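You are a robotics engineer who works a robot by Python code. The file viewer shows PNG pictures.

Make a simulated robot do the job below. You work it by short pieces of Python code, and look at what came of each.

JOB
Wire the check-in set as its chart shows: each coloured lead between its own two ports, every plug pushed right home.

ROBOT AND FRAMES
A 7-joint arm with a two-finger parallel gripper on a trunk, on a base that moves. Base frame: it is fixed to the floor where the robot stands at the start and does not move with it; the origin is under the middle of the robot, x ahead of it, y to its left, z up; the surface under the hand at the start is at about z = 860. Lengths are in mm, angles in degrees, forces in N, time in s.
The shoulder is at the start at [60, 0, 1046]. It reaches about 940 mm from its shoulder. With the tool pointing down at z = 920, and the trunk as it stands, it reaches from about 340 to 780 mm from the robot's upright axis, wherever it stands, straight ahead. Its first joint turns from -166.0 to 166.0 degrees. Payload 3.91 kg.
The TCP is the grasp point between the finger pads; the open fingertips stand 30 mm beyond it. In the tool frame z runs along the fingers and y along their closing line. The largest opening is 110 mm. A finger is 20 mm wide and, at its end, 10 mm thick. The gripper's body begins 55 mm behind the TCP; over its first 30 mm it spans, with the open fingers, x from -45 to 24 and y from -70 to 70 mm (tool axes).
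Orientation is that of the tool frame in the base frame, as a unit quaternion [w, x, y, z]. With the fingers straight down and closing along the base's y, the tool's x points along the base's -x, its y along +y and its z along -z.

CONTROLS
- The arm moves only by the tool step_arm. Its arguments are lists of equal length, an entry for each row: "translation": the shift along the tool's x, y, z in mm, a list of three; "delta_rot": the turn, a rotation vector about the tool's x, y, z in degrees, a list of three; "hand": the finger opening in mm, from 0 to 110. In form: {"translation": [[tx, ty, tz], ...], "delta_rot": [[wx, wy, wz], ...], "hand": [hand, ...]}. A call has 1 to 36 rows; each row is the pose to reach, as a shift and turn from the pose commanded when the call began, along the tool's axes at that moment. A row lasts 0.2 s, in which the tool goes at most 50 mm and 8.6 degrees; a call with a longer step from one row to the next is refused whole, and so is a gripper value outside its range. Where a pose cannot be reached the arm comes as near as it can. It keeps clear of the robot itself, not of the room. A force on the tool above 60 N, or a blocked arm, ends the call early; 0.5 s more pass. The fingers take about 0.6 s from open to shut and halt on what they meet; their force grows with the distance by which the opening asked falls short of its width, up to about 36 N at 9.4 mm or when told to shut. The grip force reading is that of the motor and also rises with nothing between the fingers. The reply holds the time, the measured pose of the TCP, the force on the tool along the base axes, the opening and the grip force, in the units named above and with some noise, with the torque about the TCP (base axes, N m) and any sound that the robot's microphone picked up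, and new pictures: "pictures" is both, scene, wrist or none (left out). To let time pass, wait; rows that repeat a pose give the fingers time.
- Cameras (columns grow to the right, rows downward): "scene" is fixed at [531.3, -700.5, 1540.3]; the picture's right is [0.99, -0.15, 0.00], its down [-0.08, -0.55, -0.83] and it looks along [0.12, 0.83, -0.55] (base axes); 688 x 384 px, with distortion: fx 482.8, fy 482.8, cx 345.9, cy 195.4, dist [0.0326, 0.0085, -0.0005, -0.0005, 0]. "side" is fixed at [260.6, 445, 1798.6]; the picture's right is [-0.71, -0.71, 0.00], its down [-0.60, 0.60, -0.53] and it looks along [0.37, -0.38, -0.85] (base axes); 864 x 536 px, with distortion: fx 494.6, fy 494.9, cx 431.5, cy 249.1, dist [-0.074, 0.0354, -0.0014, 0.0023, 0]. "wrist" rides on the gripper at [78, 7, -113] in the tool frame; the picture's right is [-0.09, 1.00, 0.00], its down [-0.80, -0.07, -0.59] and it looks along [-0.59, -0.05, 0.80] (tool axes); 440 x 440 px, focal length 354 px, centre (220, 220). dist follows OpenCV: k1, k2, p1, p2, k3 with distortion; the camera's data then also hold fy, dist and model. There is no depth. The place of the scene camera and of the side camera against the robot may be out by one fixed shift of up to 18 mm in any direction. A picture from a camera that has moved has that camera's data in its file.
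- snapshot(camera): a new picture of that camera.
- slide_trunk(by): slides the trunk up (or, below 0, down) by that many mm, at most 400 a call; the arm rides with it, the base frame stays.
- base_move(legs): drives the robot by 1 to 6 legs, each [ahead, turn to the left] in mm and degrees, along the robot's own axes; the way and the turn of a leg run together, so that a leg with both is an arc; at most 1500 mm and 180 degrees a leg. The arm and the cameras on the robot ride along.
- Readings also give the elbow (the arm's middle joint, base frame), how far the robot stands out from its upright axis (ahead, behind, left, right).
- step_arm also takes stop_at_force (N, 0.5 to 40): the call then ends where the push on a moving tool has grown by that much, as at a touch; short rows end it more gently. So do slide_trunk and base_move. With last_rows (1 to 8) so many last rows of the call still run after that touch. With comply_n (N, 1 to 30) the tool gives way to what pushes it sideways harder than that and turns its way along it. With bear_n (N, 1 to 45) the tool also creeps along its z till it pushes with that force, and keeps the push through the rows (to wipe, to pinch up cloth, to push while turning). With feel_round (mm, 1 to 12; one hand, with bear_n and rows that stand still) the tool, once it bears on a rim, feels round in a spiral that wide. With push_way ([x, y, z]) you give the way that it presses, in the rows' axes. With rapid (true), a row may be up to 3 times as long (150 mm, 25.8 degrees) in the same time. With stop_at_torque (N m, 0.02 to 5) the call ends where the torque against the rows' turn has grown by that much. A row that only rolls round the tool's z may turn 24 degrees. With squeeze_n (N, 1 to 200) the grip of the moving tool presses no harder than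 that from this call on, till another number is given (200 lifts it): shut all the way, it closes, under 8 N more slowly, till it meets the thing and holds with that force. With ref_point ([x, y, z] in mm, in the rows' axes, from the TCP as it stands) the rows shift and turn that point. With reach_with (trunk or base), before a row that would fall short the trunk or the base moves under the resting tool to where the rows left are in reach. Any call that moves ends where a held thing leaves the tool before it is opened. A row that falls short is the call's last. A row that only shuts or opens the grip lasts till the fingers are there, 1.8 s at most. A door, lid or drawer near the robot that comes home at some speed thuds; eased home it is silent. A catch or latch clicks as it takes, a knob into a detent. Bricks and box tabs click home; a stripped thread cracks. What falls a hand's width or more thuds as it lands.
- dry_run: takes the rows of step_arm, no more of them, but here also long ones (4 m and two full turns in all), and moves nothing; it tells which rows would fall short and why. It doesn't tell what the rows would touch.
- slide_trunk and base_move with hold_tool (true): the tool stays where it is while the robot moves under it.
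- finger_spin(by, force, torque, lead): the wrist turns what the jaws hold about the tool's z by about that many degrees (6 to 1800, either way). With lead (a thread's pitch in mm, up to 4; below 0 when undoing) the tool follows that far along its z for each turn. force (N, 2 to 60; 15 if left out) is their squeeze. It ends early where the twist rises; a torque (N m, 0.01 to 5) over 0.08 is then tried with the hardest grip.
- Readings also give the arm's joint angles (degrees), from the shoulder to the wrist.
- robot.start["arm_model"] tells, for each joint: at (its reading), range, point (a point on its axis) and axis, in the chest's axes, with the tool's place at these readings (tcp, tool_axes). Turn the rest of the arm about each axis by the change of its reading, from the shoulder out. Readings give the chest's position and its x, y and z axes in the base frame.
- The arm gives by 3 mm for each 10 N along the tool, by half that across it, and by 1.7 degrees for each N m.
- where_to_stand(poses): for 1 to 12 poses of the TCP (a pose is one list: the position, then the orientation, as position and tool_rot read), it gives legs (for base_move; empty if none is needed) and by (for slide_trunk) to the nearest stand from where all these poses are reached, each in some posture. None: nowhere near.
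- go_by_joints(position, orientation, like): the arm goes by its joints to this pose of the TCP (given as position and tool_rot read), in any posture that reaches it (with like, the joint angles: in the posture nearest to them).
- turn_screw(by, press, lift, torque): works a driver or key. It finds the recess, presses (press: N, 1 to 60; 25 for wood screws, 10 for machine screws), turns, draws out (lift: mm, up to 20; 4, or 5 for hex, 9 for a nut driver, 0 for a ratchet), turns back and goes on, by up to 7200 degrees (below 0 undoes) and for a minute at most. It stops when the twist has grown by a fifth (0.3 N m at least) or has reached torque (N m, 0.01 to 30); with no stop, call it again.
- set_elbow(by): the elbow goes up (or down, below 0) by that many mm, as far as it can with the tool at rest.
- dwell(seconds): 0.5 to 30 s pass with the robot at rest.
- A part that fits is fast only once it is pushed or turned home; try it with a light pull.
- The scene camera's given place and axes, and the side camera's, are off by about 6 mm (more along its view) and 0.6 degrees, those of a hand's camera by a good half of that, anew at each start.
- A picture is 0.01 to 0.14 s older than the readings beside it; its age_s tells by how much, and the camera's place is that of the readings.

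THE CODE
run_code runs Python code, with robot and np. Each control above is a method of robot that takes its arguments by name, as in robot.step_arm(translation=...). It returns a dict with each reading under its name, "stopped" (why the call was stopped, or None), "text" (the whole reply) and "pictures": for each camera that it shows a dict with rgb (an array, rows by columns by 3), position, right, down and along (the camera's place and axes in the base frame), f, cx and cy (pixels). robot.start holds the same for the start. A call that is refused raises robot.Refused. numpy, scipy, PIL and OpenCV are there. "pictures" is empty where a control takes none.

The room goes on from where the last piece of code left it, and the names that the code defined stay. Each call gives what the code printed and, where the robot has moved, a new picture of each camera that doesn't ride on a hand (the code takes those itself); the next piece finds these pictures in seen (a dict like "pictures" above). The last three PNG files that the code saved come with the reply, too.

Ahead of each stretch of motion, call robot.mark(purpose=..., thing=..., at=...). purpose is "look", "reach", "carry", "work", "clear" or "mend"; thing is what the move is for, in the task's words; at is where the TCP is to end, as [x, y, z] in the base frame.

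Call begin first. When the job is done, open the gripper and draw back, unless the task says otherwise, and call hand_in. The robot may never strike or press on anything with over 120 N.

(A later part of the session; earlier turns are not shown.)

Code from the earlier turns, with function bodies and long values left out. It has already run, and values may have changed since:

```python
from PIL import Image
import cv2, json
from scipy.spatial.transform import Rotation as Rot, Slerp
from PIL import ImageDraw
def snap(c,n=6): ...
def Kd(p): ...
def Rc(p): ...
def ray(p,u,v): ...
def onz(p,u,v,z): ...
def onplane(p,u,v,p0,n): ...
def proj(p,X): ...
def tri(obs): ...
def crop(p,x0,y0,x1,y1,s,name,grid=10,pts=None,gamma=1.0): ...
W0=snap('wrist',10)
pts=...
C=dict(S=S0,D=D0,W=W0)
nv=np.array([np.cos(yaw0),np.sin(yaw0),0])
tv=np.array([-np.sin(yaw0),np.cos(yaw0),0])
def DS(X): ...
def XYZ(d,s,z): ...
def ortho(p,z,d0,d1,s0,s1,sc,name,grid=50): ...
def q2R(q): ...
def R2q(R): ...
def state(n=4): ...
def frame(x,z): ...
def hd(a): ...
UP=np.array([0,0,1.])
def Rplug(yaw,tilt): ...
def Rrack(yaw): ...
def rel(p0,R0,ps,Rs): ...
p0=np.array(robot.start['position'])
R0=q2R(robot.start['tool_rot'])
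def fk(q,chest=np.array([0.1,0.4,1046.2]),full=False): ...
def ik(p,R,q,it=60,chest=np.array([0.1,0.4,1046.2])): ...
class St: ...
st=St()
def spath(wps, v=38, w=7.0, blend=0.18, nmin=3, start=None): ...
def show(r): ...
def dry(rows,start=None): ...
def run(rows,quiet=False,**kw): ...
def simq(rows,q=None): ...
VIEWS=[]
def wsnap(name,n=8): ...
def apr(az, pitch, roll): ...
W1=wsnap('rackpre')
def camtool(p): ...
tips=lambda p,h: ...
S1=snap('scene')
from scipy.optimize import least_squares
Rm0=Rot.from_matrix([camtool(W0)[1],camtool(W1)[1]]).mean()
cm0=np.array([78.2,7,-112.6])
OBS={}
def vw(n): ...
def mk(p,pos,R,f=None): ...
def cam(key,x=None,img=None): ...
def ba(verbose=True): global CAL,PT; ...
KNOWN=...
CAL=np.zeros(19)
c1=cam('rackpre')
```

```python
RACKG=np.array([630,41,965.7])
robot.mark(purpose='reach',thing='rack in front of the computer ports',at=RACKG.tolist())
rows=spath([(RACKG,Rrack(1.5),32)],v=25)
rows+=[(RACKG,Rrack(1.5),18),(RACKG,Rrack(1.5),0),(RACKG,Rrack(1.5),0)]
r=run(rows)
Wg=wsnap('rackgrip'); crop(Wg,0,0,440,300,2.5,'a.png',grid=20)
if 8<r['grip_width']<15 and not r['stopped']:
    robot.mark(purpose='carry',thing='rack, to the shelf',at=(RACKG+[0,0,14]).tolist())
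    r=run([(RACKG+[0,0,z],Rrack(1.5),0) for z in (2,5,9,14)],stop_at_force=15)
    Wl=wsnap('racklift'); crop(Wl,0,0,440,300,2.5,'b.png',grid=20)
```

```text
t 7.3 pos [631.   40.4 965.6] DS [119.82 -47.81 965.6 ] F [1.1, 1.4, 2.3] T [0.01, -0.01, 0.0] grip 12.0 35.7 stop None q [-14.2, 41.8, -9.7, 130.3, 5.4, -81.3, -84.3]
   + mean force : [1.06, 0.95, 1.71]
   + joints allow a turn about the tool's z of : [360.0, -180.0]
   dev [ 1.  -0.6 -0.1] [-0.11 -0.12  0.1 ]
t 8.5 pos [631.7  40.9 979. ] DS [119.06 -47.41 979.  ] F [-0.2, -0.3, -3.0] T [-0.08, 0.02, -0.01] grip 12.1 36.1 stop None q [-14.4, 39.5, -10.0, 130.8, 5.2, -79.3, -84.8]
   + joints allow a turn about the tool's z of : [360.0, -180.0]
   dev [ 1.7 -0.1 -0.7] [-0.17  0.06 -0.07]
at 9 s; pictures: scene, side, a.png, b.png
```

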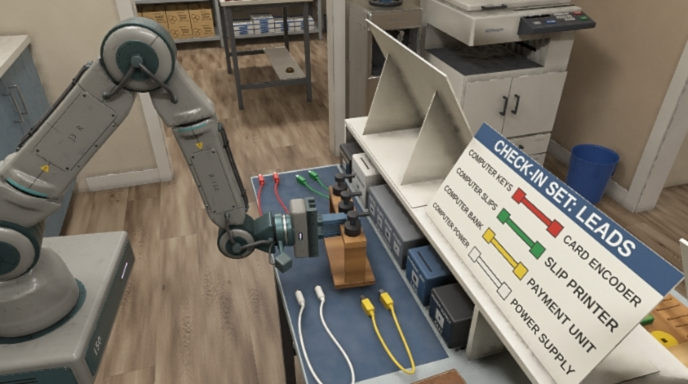

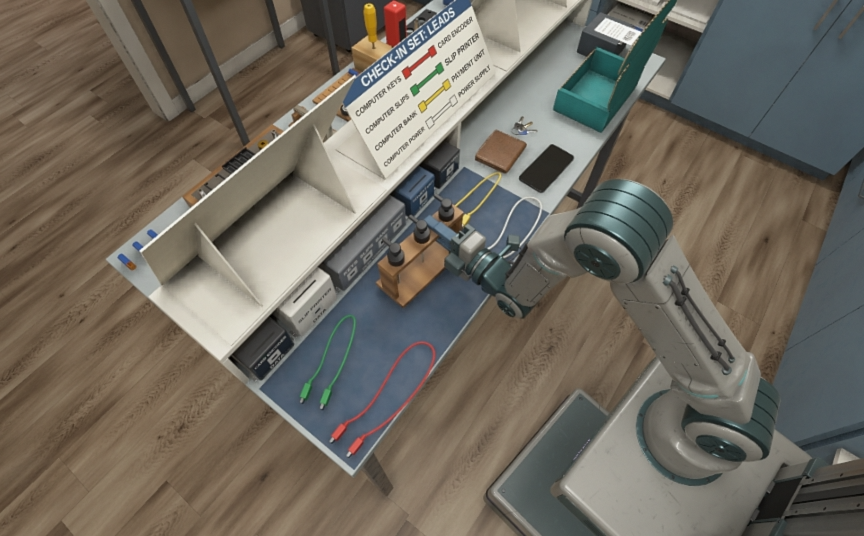

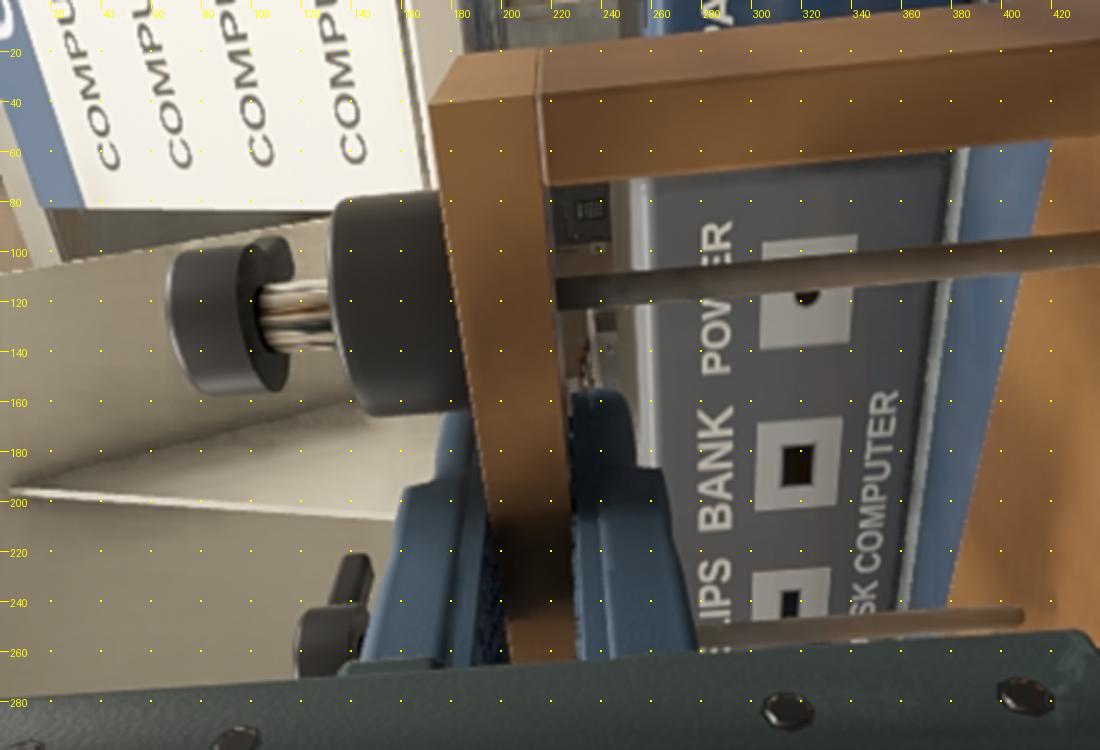

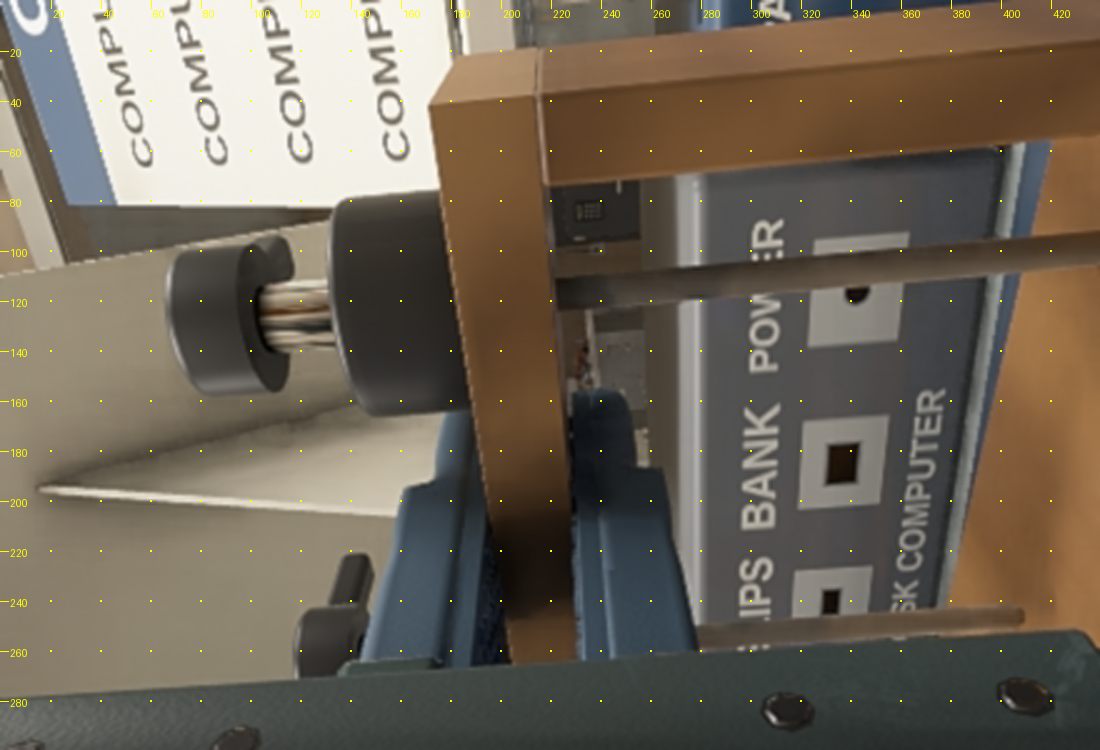

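```python
for k,v in {'boardTL':dict(S=(366,18.5),D=(141,251)),'boardTR':dict(S=(445.5,75.5),D=(355,76)),'chartBL':dict(S=(425,212),D=(384.5,178)),'tri1':dict(S=(362.3,134),D=(262,305.5)),'tri2':dict(S=(400.5,184),D=(355,212.5))}.items():
    X,e=tri([(cam(c),*uv) for c,uv in v.items()]); print(k,DS(X),e)
print(DS(onz(cam('D'),294,173,995)),DS(onz(cam('D'),201,256,995)))
wps=[(XYZ(112,-25,1075),Rrack(3),0),(XYZ(62,120.5,1122),Rrack(8),0),(XYZ(-40,120.5,1118),Rrack(8),0),(XYZ(-61,120.5,1109),Rrack(8),0)]
rows=spath(wps,v=24);print(len(rows),dry(rows));print(np.array([DS(x[0]) for x in rows]));print(simq(rows)[::4])
```

```text
boardTL [ -58.6   362.92 1258.69] [0.014102870653064413, 0.014102870653327937]
boardTR [ -58.87  -56.41 1259.79] [0.10219544546386616, 0.10219544546410164]
chartBL [-38.15 -77.34 996.16] [1.1701253697474028, 1.1701253697474254]
tri1 [-26.52 279.98 998.62] [0.039518820578109, 0.039518820578198464]
tri2 [-28.    27.28 999.34] [0.03782665766934885, 0.03782665766899359]
[-202.91   25.42  995.  ] [-199.89  279.26  995.  ]
19 every row is in reach
[[ 120.06  -45.39  987.01]
 [ 118.72  -42.   1001.62]
 [ 116.71  -36.92 1023.54]
 [ 114.7   -31.84 1045.46]
 [ 112.6   -26.47 1067.08]
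 [ 107.42  -11.67 1079.3 ]
 [ 100.4     8.75 1085.9 ]
 [  93.38   29.18 1092.5 ]
 [  86.36   49.62 1099.1 ]
 [  79.34   70.05 1105.7 ]
 [  72.32   90.48 1112.3 ]
 [  65.19  110.77 1118.85]
 [  49.97  120.43 1121.5 ]
 [  27.46  120.5  1120.65]
 [   4.88  120.5  1119.76]
 [ -17.69  120.5  1118.88]
 [ -40.02  120.5  1116.93]
 [ -54.08  120.5  1111.96]
 [ -61.    120.5  1109.  ]]
[[ -10.07   37.96   -4.9   131.13    4.68  -78.79  -87.89    0.  ]
 [  -8.02   25.68   -0.06  130.68    5.54  -66.45  -92.19    0.  ]
 [ -16.86   24.12    0.66  124.4    13.87  -59.32  -97.46    0.  ]
 [ -24.2    26.61    0.28  114.3    20.82  -52.82 -103.07    0.  ]
 [ -21.85   36.97   -0.15   95.9    19.76  -44.58 -104.26    0.  ]]
at 9 s; pictures: scene, side
```

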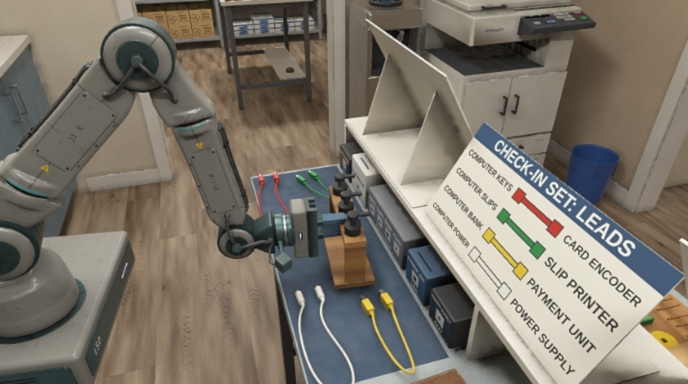

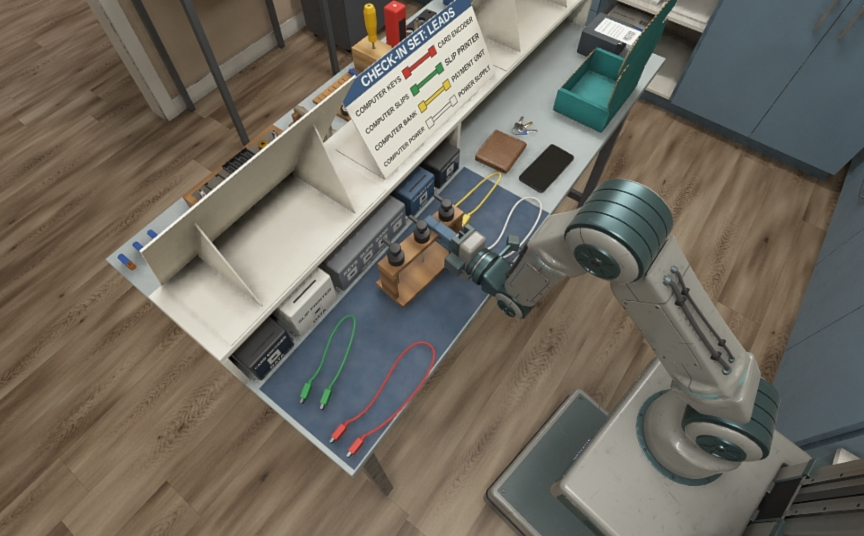

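```python
wps=[(XYZ(112,-25,1075),Rrack(3),0),(XYZ(62,119.5,1122),Rrack(8),0),(XYZ(-32,119.5,1118),Rrack(8),0),(XYZ(-53,119.5,1109),Rrack(8),0)]
robot.mark(purpose='carry',thing='rack, to the shelf',at=XYZ(-53,119.5,1101).tolist())
r=run(spath(wps,v=24))
if not r['stopped']:
    r=run([(XYZ(-53,119.5,z),Rrack(8),0) for z in np.arange(1107.5,1092,-1.5)],stop_at_force=3); print(r['text'])
Ws=wsnap('rackshelf'); crop(Ws,0,0,440,300,2.5,'a.png',grid=20)
```

```text
t 12.6 pos [ 779.2  229.7 1108. ] DS [ -53.28  119.02 1108.  ] F [0.0, 0.0, -2.3] T [-0.11, 0.04, -0.06] grip 12.1 35.8 stop None q [-25.3, 39.4, -5.7, 93.0, 19.2, -43.1, -100.7]
   + joints allow a turn about the tool's z of : [360.0, -230.0]
   dev [ 0.35 -0.43 -1.  ] [-0.17 -0.07 -0.03]
t 14.3 pos [ 780.6  229.  1104.6] DS [ -54.57  118.13 1104.6 ] F [-0.1, -1.2, -1.2] T [-0.01, -0.01, -0.02] grip 12.1 36.2 stop stopped in row 6: the force on the tool changed by as much as was asked; the commanded pose now lies on the row's line, as far along as the tool got q [-25.3, 39.9, -5.6, 92.9, 19.0, -43.5, -100.3]
   + joints allow a turn about the tool's z of : [360.0, -230.0]
   + stopped in row 6 : the force on the tool changed by as much as was asked; the commanded pose now lies on the row's line, as far along as the tool got
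   dev [ 1.75 -1.13 12.1 ] [-0.    0.    0.02]
time: 14.3
position: [780.6, 229.0, 1104.6]
tool_rot: [-0.534, 0.534, -0.464, 0.464]
ft_force: [-0.1, -1.2, -1.2]
torque: [-0.01, -0.01, -0.02]
grip_width: 12.1
grip_force: 36.2
joint angles: [-25.3, 39.9, -5.6, 92.9, 19.0, -43.5, -100.3]
elbow: [309.2, 110.6, 1311.5]
joints allow a turn about the tool's z of: [360.0, -230.0]
trunk travel left (down, up): [-491.0, 119.0]
robot x, y, heading: [-3.1, 0.6, -0.2]
stands out: [811.0, 250.0, 267.0, 258.0]
chest position: [0.3, 0.6, 1046.1]
chest axes: [[1.0, 0.0, -0.0003], [0.0, 1.0, -0.0002], [0.0003, 0.0002, 1.0]]
stopped in row 6: the force on the tool changed by as much as was asked; the commanded pose now lies on the row's line, as far along as the tool got
at 14 s; pictures: scene, side, a.png
```

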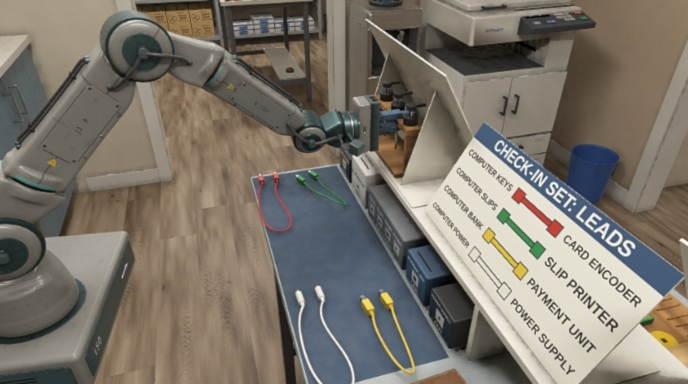

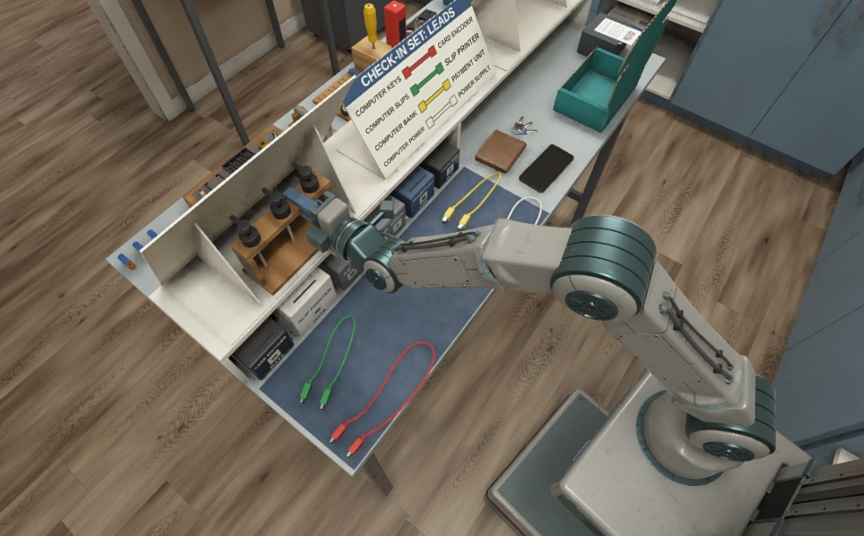

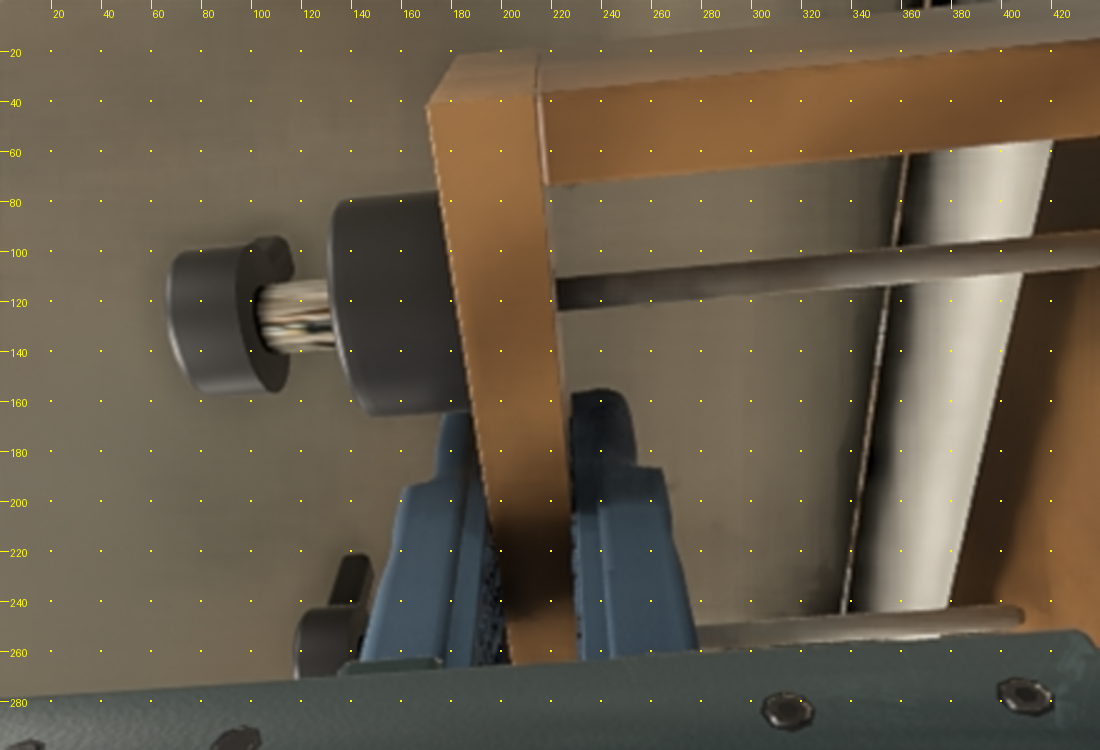

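```python
RACKS=st.mp.copy()
S2=snap('scene',8);D2=snap('side',8)
def ortho3(views,z,d0,d1,s0,s1,sc,name,grid=10,horiz=False):
    ims=[]
    for v in views: ortho(v,z,d0,d1,s0,s1,sc,'/tmp/_o.png',grid); ims.append(np.array(Image.open('/tmp/_o.png')))
    Image.fromarray(np.concatenate(ims,1 if horiz else 0)).save(name)
ortho3([cam('S',img=S2),cam('D',img=D2),cam('start')],869,40,140,-210,-120,5,'a.png',horiz=True)
def wristpath(pts_,Rend,h0,h1,qs,n=6):
    # orientations that keep the wrist joints moving evenly
    qe,_=ik(pts_[-1],Rend,[qs[0],45,0,85,0,50,qs[6]] if Rend.as_matrix()[2,2]<-.5 else [qs[0],40,0,110,0,-60,-90])
    out=[]
    for i,p in enumerate(pts_):
        f=(i+1)/len(pts_); out.append((p,fk(qs+(qe-qs)*f)[1] if f<1 else Rend,h0+(h1-h0)*f))
    return out
TILT=20
pA=XYZ(25,118,1104); Ry=Rplug(98,TILT); preY=XYZ(70,-167,869)-Ry.apply([0,0,27+45])
qs,_=ik(pA,Rrack(8),st.r['joint angles'])
mid=[pA+(preY-pA)*f-nv*55*np.sin(np.pi*f)+UP*20*np.sin(np.pi*f) for f in np.linspace(0,1,7)[1:]]
wps=[(pA,Rrack(8),34)]+wristpath(mid,Ry,34,36,qs)
rows=[(st.p,st.R,24),(st.p,st.R,34)]+spath(wps,start=(st.p,st.R,34));print(len(rows),dry(rows));print(np.c_[np.array([DS(x[0]) for x in rows]),simq(rows)])
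```

```text
20 every row is in reach
[[ -54.57  118.13 1104.6   -22.92   39.73   -2.55   93.04   18.8   -43.93 -102.11    0.  ]
 [ -54.57  118.13 1104.6   -21.94   39.71   -1.16   93.04   18.87  -44.15 -103.02    0.  ]
 [ -42.27  118.11 1104.51  -21.76   38.27   -0.48   95.87   18.86  -45.64 -103.13    0.  ]
 [ -17.77  117.97 1104.29  -22.12   35.51   -0.12  101.27   18.93  -48.31 -102.77    0.  ]
 [  14.98  113.92 1102.67  -22.51   31.58    0.04  108.18   19.25  -50.06 -102.39    0.  ]
 [  36.72   99.38 1097.55  -21.66   27.85   -0.07  112.63   19.57  -46.11 -102.67    0.  ]
 [  51.62   78.44 1090.21  -19.84   24.49   -0.34  115.05   19.81  -38.41 -103.6     0.  ]
 [  64.85   56.79 1082.17  -17.53   21.73   -0.55  116.38   19.59  -29.97 -104.42    0.  ]
 [  76.76   34.92 1073.53  -14.74   19.69   -0.6   116.76   18.55  -21.17 -104.7     0.  ]
 [  86.97   12.88 1064.17  -11.24   18.51   -0.14  116.16   16.14  -12.22 -103.91    0.  ]
 [  94.53   -9.37 1053.71   -5.14   18.42    3.12  114.49   11.82   -3.38 -101.82    0.  ]
 [  99.99  -31.76 1042.42    2.63   19.47    8.42  111.86   10.81    5.35 -103.45    0.  ]
 [ 102.33  -54.31 1029.89    6.54   21.59    9.33  108.12   14.59   14.36 -109.22    0.  ]
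 [ 102.15  -76.99 1016.36    7.13   24.58    6.38  103.31   18.12   23.77 -114.08    0.  ]
 [  99.39  -99.78 1001.84    7.63   28.61    3.42   97.37   19.8    33.36 -116.9     0.  ]
 [  94.13 -122.66  986.35    8.84   33.69    1.54   90.12   20.21   43.1  -118.35    0.  ]
 [  87.32 -145.61  970.26   10.54   39.69    0.57   81.51   19.97   53.12 -118.98    0.  ]
 [  78.91 -168.61  953.56   12.46   46.78    0.19   71.04   19.55   63.75 -119.06    0.  ]
 [  72.97 -183.95  942.29   13.68   52.21    0.06   62.67   19.22   71.43 -118.74    0.  ]
 [  70.   -191.63  936.66   14.26   55.22    0.03   57.89   19.05   75.54 -118.44    0.  ]]
at 14 s; pictures: scene, side, _o.png, a.png
```

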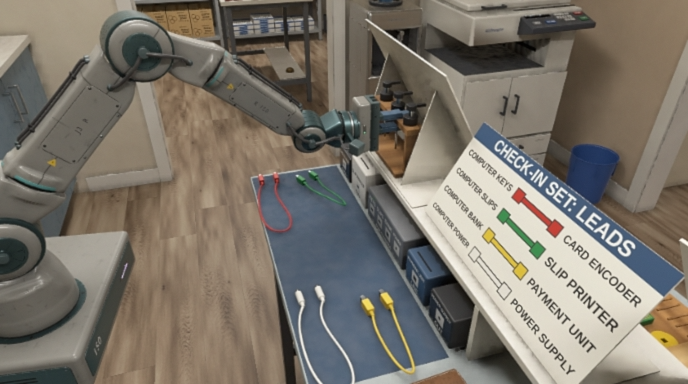

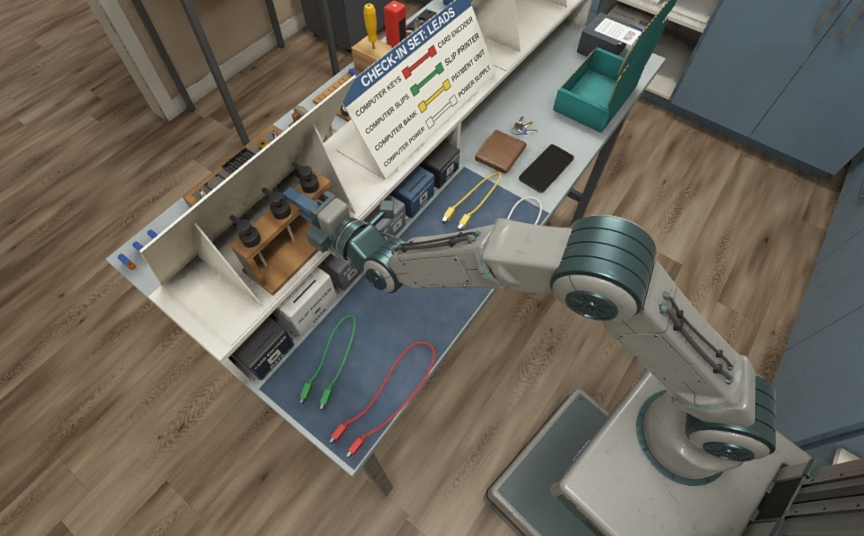

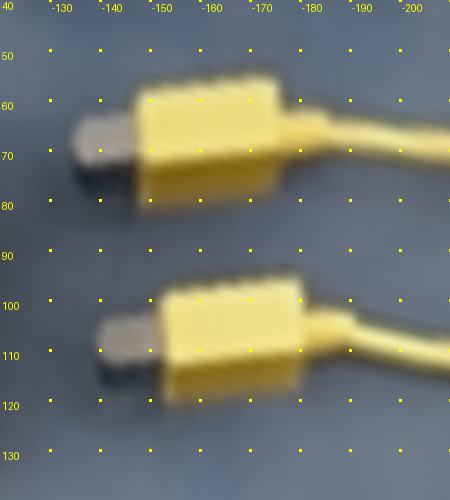

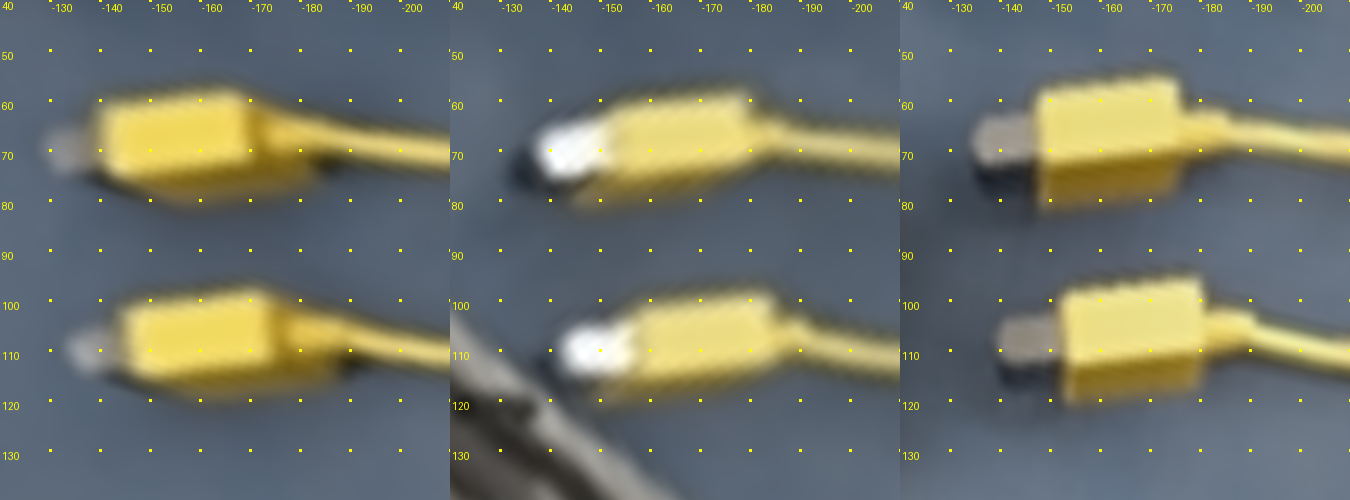

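```python
preY=XYZ(70.5,-163,869)-Ry.apply([0,0,27+38])
mid=[pA+(preY-pA)*f-nv*55*np.sin(np.pi*f)+UP*30*np.sin(np.pi*f) for f in np.linspace(0,1,7)[1:]]
wps=[(pA,Rrack(8),34)]+wristpath(mid,Ry,34,34,qs)
rows=[(st.p,st.R,24),(st.p,st.R,34)]+spath(wps,start=(st.p,st.R,34),v=34,w=6.5)
robot.mark(purpose='reach',thing='yellow lead, first plug',at=preY.tolist())
r=run(rows)
Wp=wsnap('y1pre'); crop(Wp,0,0,440,300,2.5,'a.png',grid=20);crop(Wp,150,70,290,210,8,'b.png')
```

```text
t 19.0 pos [697.7 -89.2 928.7] DS [  71.8  -185.43  928.7 ] F [0.6, 1.2, 1.3] T [0.01, 0.04, -0.01] grip 34.2 0.0 stop None q [20.5, 55.4, 14.3, 60.3, 7.4, 72.0, -112.2]
   + joints allow a turn about the tool's z of : [310.0, -80.0]
   dev [-1.26 -0.38 -1.38] [-0.06 -0.2  -0.37]
at 19 s; pictures: scene, side, a.png, b.png
```

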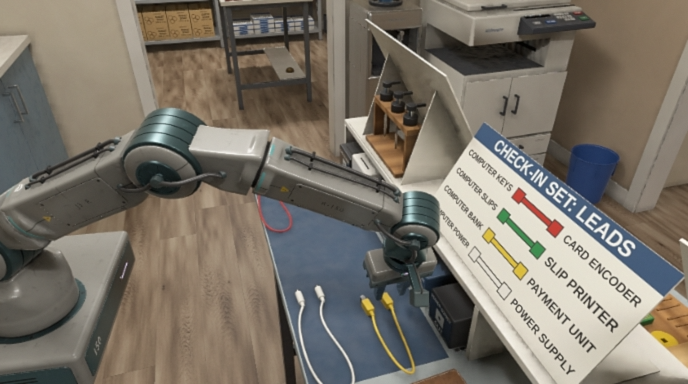

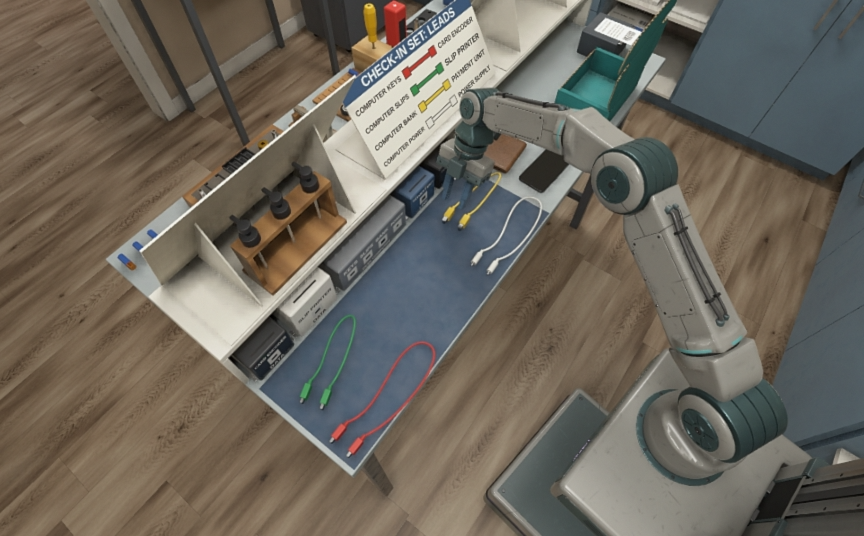

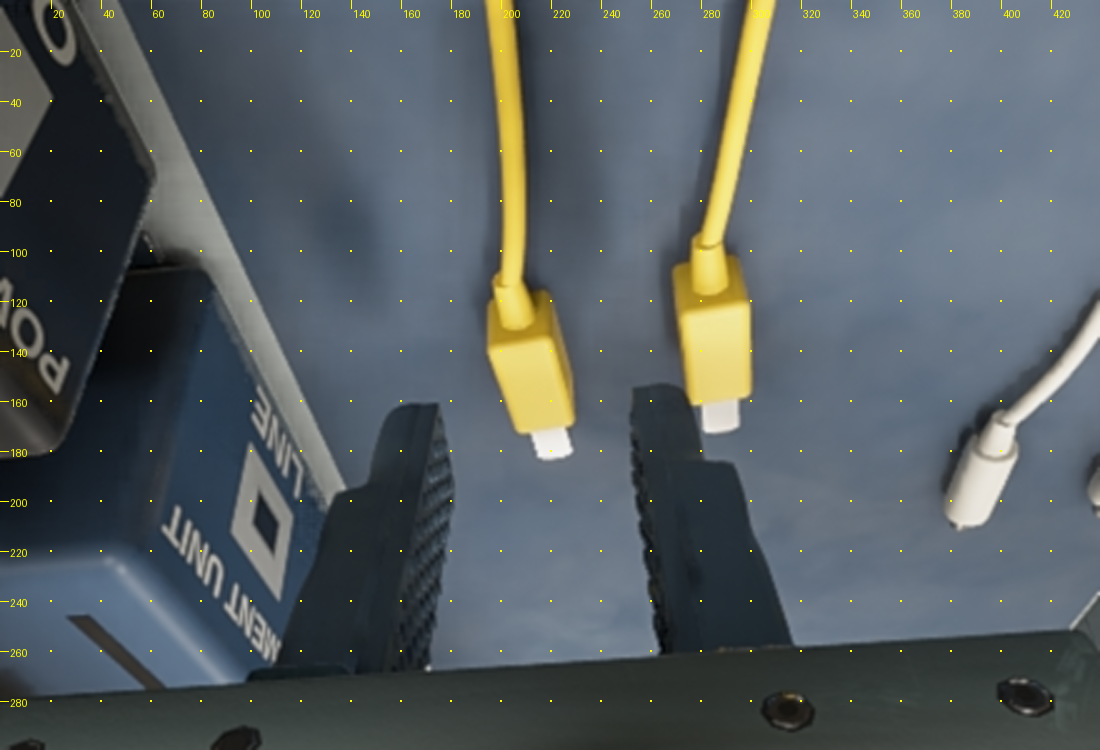

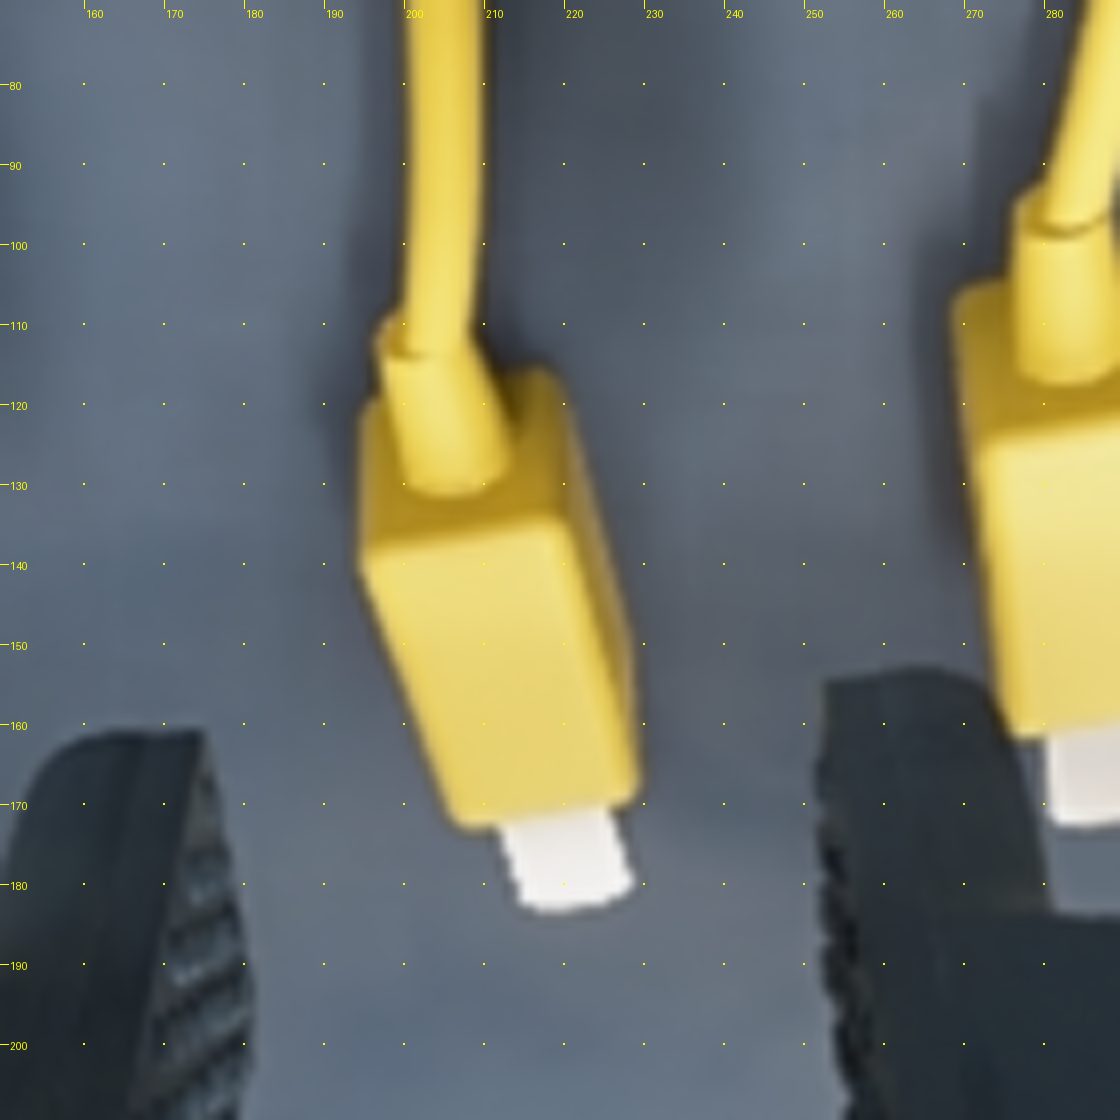

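```python
def warp(p,X):
    Xc=(X-p['position'])@Rc(p); x=Xc[...,0]/Xc[...,2]; y=Xc[...,1]/Xc[...,2]
    K,k=Kd(p); r2=x*x+y*y; f=1+k[0]*r2+k[1]*r2*r2
    xd=x*f+2*k[2]*x*y+k[3]*(r2+2*x*x); yd=y*f+k[2]*(r2+2*y*y)+2*k[3]*x*y
    u=(K[0,0]*xd+K[0,2]).astype(np.float32); v=(K[1,1]*yd+K[1,2]).astype(np.float32); u[Xc[...,2]<1]=-10
    return cv2.remap(p['rgb'].astype(np.float32),u,v,cv2.INTER_CUBIC).clip(0,255)
def face(p,P,half=22,sc=8):
    a=(np.arange(2*half*sc+1)-half*sc)/sc
    A,B=np.meshgrid(a,a); return warp(p,P-A[...,None]*tv-B[...,None]*UP),a
def holeuv(p,P,lim=9):
    im,a=face(p,P,12,8); g=im.mean(2); m=np.abs(a)<lim; sub=g[np.ix_(m,m)]
    hi=np.percentile(sub,75); lo=np.percentile(sub,1); mask=(g<(hi+lo)/2).astype(np.uint8)
    n,lab,stt,cen=cv2.connectedComponentsWithStats(mask); c=len(a)//2
    i=1+np.argmin([np.hypot(*(cen[j]-c))+(1e3 if stt[j,4]<200 else 0) for j in range(1,n)])
    o=(cen[i]-c)/8; return proj(p,P-o[0]*tv-o[1]*UP)[0],o,stt[i,2:4]/8
def faces(items,name,half=22,sc=8):
    ims=[]
    for p,P in items:
        im,a=face(p,P,half,sc); im=Image.fromarray(im.astype(np.uint8)); d=ImageDraw.Draw(im); c=half*sc
        for i in range(-20,21,5):
            for j in range(-20,21,5): d.rectangle([c+i*sc-(i==j==0),c+j*sc-(i==j==0),c+i*sc+1,c+j*sc+1],fill=(255,0,255))
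        ims.append(np.array(im))
    while len(ims)%4 and len(ims)>4: ims.append(ims[0]*0)
    Image.fromarray(np.concatenate([np.concatenate(ims[i:i+4],1) for i in range(0,len(ims),4)],0)).save(name)
def setobs(k,v,uv,s): OBS[k]=[o for o in OBS.get(k,[]) if o[0]!=v]+[(v,float(uv[0]),float(uv[1]),s)]
its=[('start','psu'),('start','pay'),('rackpre','power'),('rackpre','bank'),('rackgrip','bank'),('racklift','bank'),('racklift','slips'),('y1pre','pay')]
for v,k in its:
    uv,o,sz=holeuv(cam(v),PT[k]);print(v,k,uv,o,sz);setobs(k,v,uv,0.4)
# top corners of the yellow plugs
for k,uv,ds_ in [('y1tip',(221.2,182.2),(68,-134.3)),('y1front',(217.7,171.3),(65.5,-147.3)),('y1rear',(207.2,136.3),(62.6,-175.3)),('y2front',(287.5,160.5),(105.5,-152.3)),('y2rear',(286,122.5),(102.6,-180.3))]:
    setobs(k,'y1pre',uv,0.7); setobs(k,'start',proj(cam('start'),XYZ(*ds_,869))[0],0.5)
ba()
faces([(cam(v),PT[k]) for v,k in its],'a.png')
```

```text
start psu [200.56 248.55] [ 0.04 -0.37] [6.   6.12]
start pay [264.31 236.8 ] [ 0.35 -0.04] [12.38  7.75]
rackpre power [304.85  87.8 ] [-0.26  0.02] [6.62 6.38]
rackpre bank [303.   147.31] [-0.19  0.  ] [12.75  9.  ]
rackgrip bank [318.62 185.82] [0.33 1.06] [12.88  9.  ]
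racklift bank [336.56 185.18] [0.06 0.83] [13.  9.]
racklift slips [331.89 240.55] [2.46 0.87] [9.62 5.38]
y1pre pay [106.09 208.84] [-1.23  3.75] [13.12  9.12]
rms 0.42336461784603685 max 2.4155577185423165
CAL [-10.14  -8.15  -0.03   0.34   0.22  -0.46  -4.52  -4.96  -5.3    0.13   0.31  -0.22   2.68   0.39  -6.04  -0.56   0.16   0.06  -0.34]
sd [3.81 4.61 3.93 0.24 0.25 0.23 4.51 4.94 4.61 0.27 0.24 0.23 1.31 1.3  1.16 0.21 0.15 0.21 0.69]
known [ 0.75 -0.41 -0.25  0.14  0.89 -0.45  0.41  0.29]
mat_BR [ 773.76 -200.87  857.63] [  12.03 -306.6   857.63] [1.51 1.29 1.75]
mat_BL [676.08 483.98 857.95] [ 13.44 385.18 857.95] [2.19 2.52 2.69]
psu [ 770.94 -145.61  894.94] [   7.13 -251.48  894.94] [1.35 1.13 1.51]
pay [756.23 -41.84 895.31] [   7.25 -146.68  895.31] [0.94 0.97 0.93]
power [742.29  53.07 895.94] [  7.85 -50.75 895.94] [1.04 0.78 0.72]
bank [734.19 102.43 895.83] [  9.    -0.75 895.83] [1.45 1.14 0.65]
slips [728.47 151.83 895.38] [  7.79  48.96 895.38] [1.02 1.29 0.64]
keys [721.26 201.64 895.7 ] [  8.   99.3 895.7] [1.31 1.45 1.43]
printer [706.67 305.81 894.31] [  7.94 204.48 894.31] [1.6  1.78 1.79]
enc [689.37 425.71 895.39] [  8.4  325.62 895.39] [1.99 2.23 2.31]
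rackFRtop [602.77 -24.04 869.6 ] [ 156.74 -107.69  869.6 ] [1.33 1.33 2.21]
rackFLtop [597.77 175.51 871.25] [133.93  90.61 871.25] [1.38 1.71 2.31]
rackTopFR [622.   -24.15 972.  ] [ 137.71 -110.48  972.  ] [0.99 0.99 1.05]
rackTopFL [618.07 174.32 971.99] [113.99  86.6  971.99] [1.7  1.99 2.31]
pump1 [ 641.9     5.43 1014.23] [ 113.89  -83.96 1014.23] [1.35 1.05 1.71]
pump3 [ 638.16  146.5  1014.92] [  97.96   56.26 1014.92] [1.66 1.93 2.14]
wA [529.96  -8.09 868.03] [226.62 -81.77 868.03] [1.15 1.39 2.34]
wB [569.07  -0.19 866.86] [186.79 -79.39 866.86] [1.25 1.37 2.29]
shelfL [700.03 495.44 991.45] [-11.87 393.2  991.45] [2.87 2.86 3.45]
gA [593.66 441.84 870.57] [100.93 354.92 870.57] [2.41 2.78 3.65]
gB [558.51 422.27 871.56] [138.46 340.43 871.56] [2.31 2.74 3.61]
rA [500.21 448.46 872.33] [192.54 374.48 872.33] [2.31 2.89 3.83]
rB [460.39 442.62 873.48] [232.78 374.24 873.48] [2.25 2.91 3.86]
compTR [747.61  22.81 936.46] [  6.79 -81.45 936.46] [1.78 1.93 2.2 ]
compTL [719.67 230.46 937.19] [  5.56 128.06 937.19] [2.01 2.12 2.51]
prTL [700.86 358.21 957.35] [  6.41 257.18 957.35] [2.33 2.4  2.9 ]
tube1 [641.13   6.84 877.63] [114.46 -82.45 877.63] [2.26 1.19 1.6 ]
tri2top [ 826.38  142.72 1201.61] [ -87.9    26.32 1201.61] [2.43 2.34 2.14]
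y1tip [690.75 -38.37 872.69] [  71.61 -134.13  872.69] [0.84 1.04 1.11]
y1front [693.55 -50.95 874.99] [  70.59 -146.98  874.99] [0.85 1.05 1.11]
y1rear [700.24 -77.9  875.02] [  67.72 -174.59  875.02] [0.9  1.08 1.17]
y2front [654.74 -61.32 875.79] [ 110.46 -151.85  875.79] [0.82 0.98 1.04]
y2rear [661.28 -88.35 875.73] [ 107.75 -179.53  875.73] [0.87 1.01 1.09]
at 19 s; pictures: a.png
```

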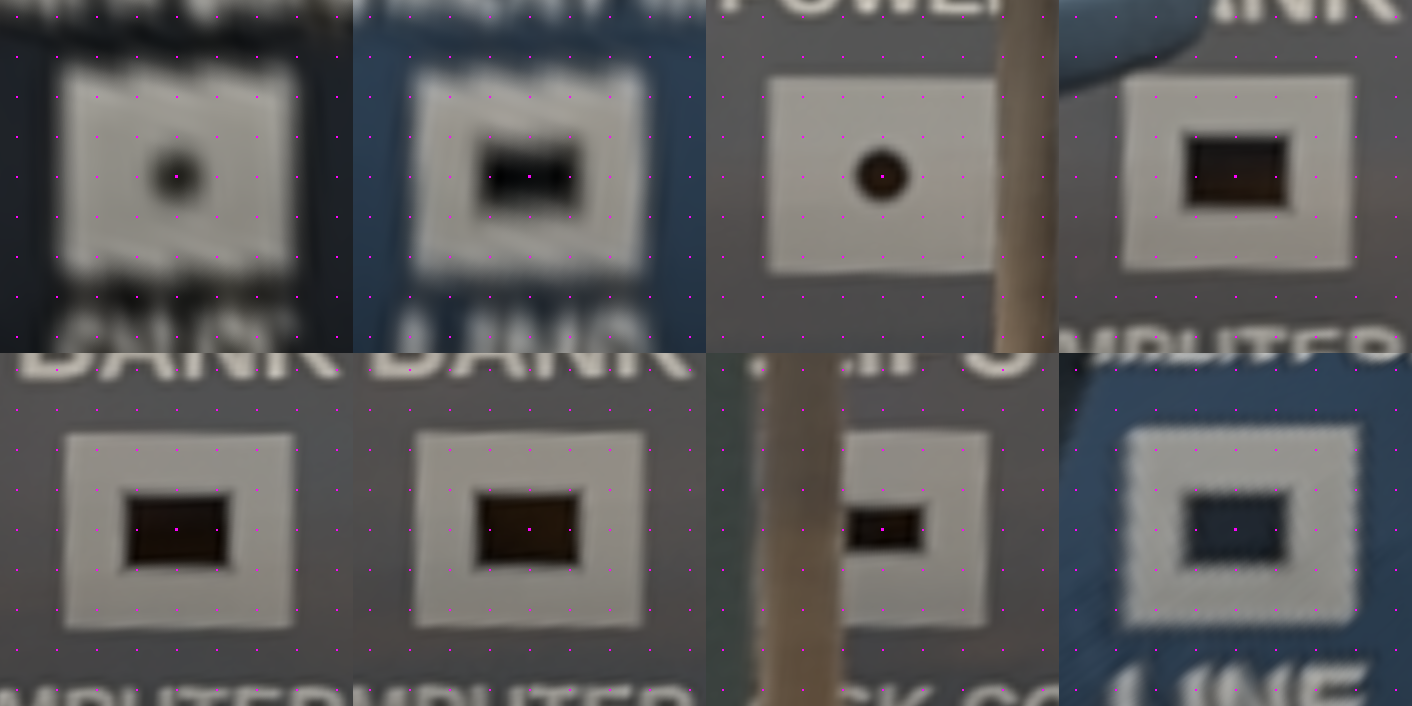

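```python
OBS['slips']=[o for o in OBS['slips'] if o[0]!='racklift']
def rebase(): st.p=st.mp.copy(); st.R=st.mR
rebase()
Rg=Rplug(100.5,TILT); G=XYZ(69.3,-163,868.3); Pg=G-Rg.apply([0,0,27]); print(Pg)
robot.mark(purpose='reach',thing='yellow lead, first plug',at=Pg.tolist())
rows=spath([(Pg+[0,0,4],Rg,30)],v=12)+[(Pg+[0,0,z],Rg,30) for z in (3,2,1,0,-1,-2,-3,-4,-5)]
r=run(rows,stop_at_force=2.5); print(r['text'])
Wt=wsnap('y1touch'); crop(Wt,0,0,440,300,2.5,'a.png',grid=20)
```

```text
[698.74 -75.72 893.67]
t 22.7 pos [699.  -74.6 891.3] DS [  68.48 -171.16  891.3 ] F [0.1, -1.1, 0.9] T [-0.01, -0.02, 0.0] grip 30.8 0.0 stop stopped in row 14: the force on the tool changed by as much as was asked; the commanded pose now lies on the row's line, as far along as the tool got q [19.5, 58.5, 14.7, 60.7, 6.4, 69.4, -114.1]
   + joints allow a turn about the tool's z of : [310.0, -80.0]
   + stopped in row 14 : the force on the tool changed by as much as was asked; the commanded pose now lies on the row's line, as far along as the tool got
   dev [0.26 1.12 2.63] [-0.04  0.08  0.23]
time: 22.7
position: [699.0, -74.6, 891.3]
tool_rot: [-0.11, 0.758, -0.628, -0.134]
ft_force: [0.1, -1.1, 0.9]
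torque: [-0.01, -0.02, 0.0]
grip_width: 30.8
grip_force: 0.0
joint angles: [19.5, 58.5, 14.7, 60.7, 6.4, 69.4, -114.1]
elbow: [384.5, -104.6, 1213.8]
joints allow a turn about the tool's z of: [310.0, -80.0]
trunk travel left (down, up): [-491.0, 119.0]
robot x, y, heading: [-3.1, 0.6, -0.2]
stands out: [765.0, 250.0, 258.0, 258.0]
chest position: [0.1, 0.4, 1046.4]
chest axes: [[1.0, 0.0, 0.0], [0.0, 1.0, 0.0], [0.0, 0.0, 1.0]]
stopped in row 14: the force on the tool changed by as much as was asked; the commanded pose now lies on the row's line, as far along as the tool got
at 23 s; pictures: scene, side, a.png
```

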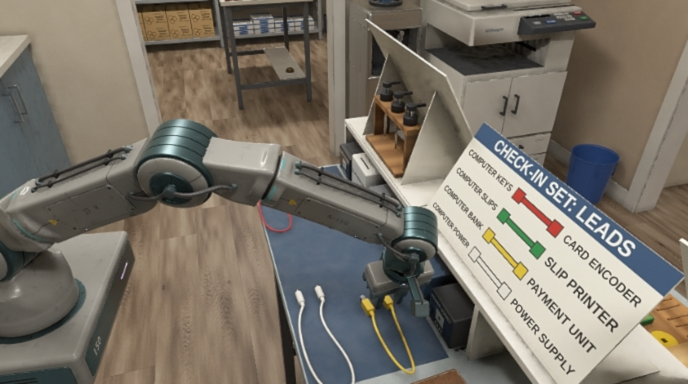

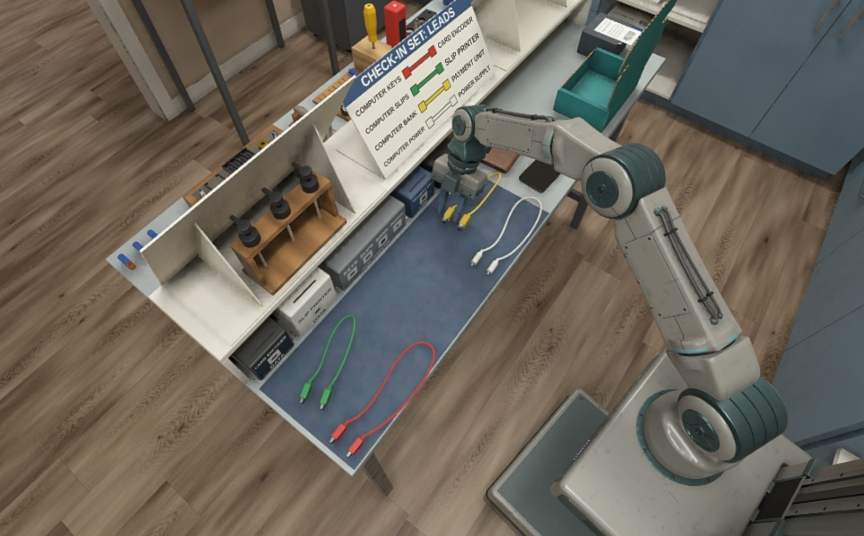

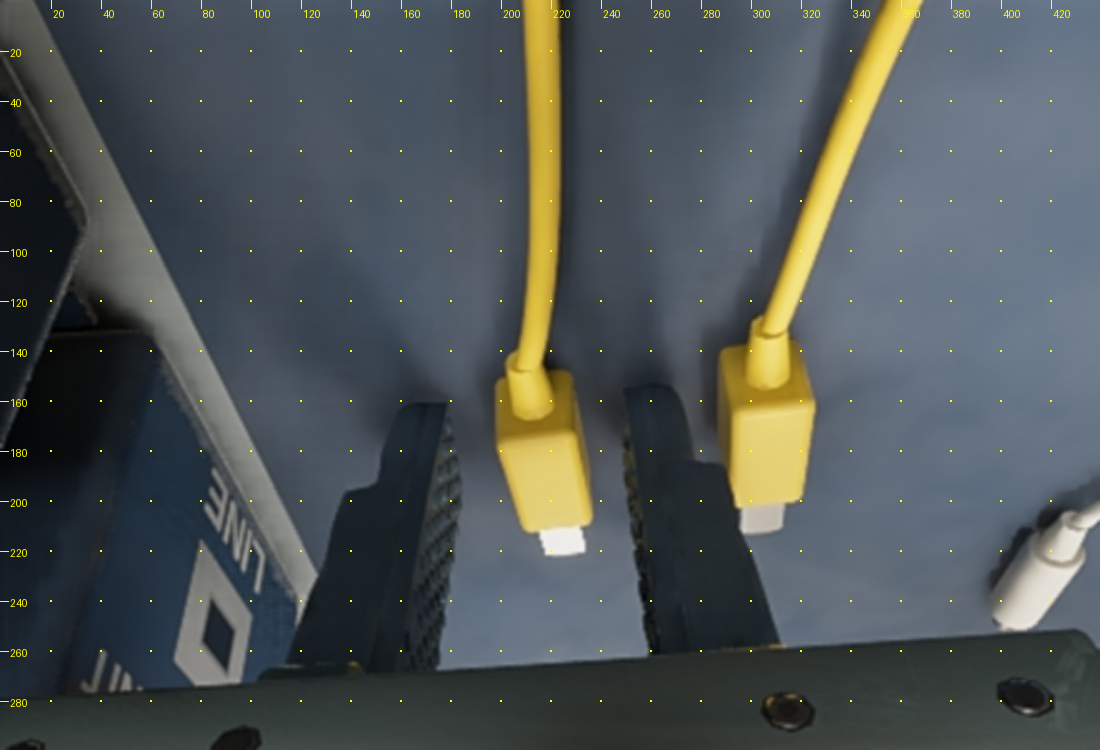

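```python
crop(Wt,180,120,340,240,8,'b.png')
uv,o,sz=holeuv(cam('y1touch'),PT['pay']);print(uv,o,sz);setobs('pay','y1touch',uv,.4)
print(proj(cam('y1touch'),[PT[k] for k in ['y1tip','y1front','y1rear','y2front','y2rear']]))
P1=st.p+[0,0,1.0]
r=run([(P1,st.R,22),(P1,st.R,12),(P1,st.R,0)])
Wh=wsnap('y1hold'); crop(Wh,150,110,290,250,8,'a.png')
```

```text
[ 87.2  253.94] [-2.05  0.72] [13.25  9.25]
[[223.96 219.89]
 [221.48 209.34]
 [212.84 172.01]
 [305.   200.31]
 [309.66 160.08]]
t 24.1 pos [699.5 -74.7 892.4] DS [  68.   -171.32  892.4 ] F [-0.1, -0.1, -0.1] T [-0.01, 0.0, -0.02] grip 12.7 32.8 stop None q [19.4, 58.5, 14.7, 60.5, 6.4, 69.5, -114.1]
   + mean force : [-0.26, -0.02, -0.01]
   + joints allow a turn about the tool's z of : [310.0, -80.0]
   dev [ 0.5 -0.1  0.1] [0. 0. 0.]
at 24 s; pictures: scene, side, b.png, a.png
```

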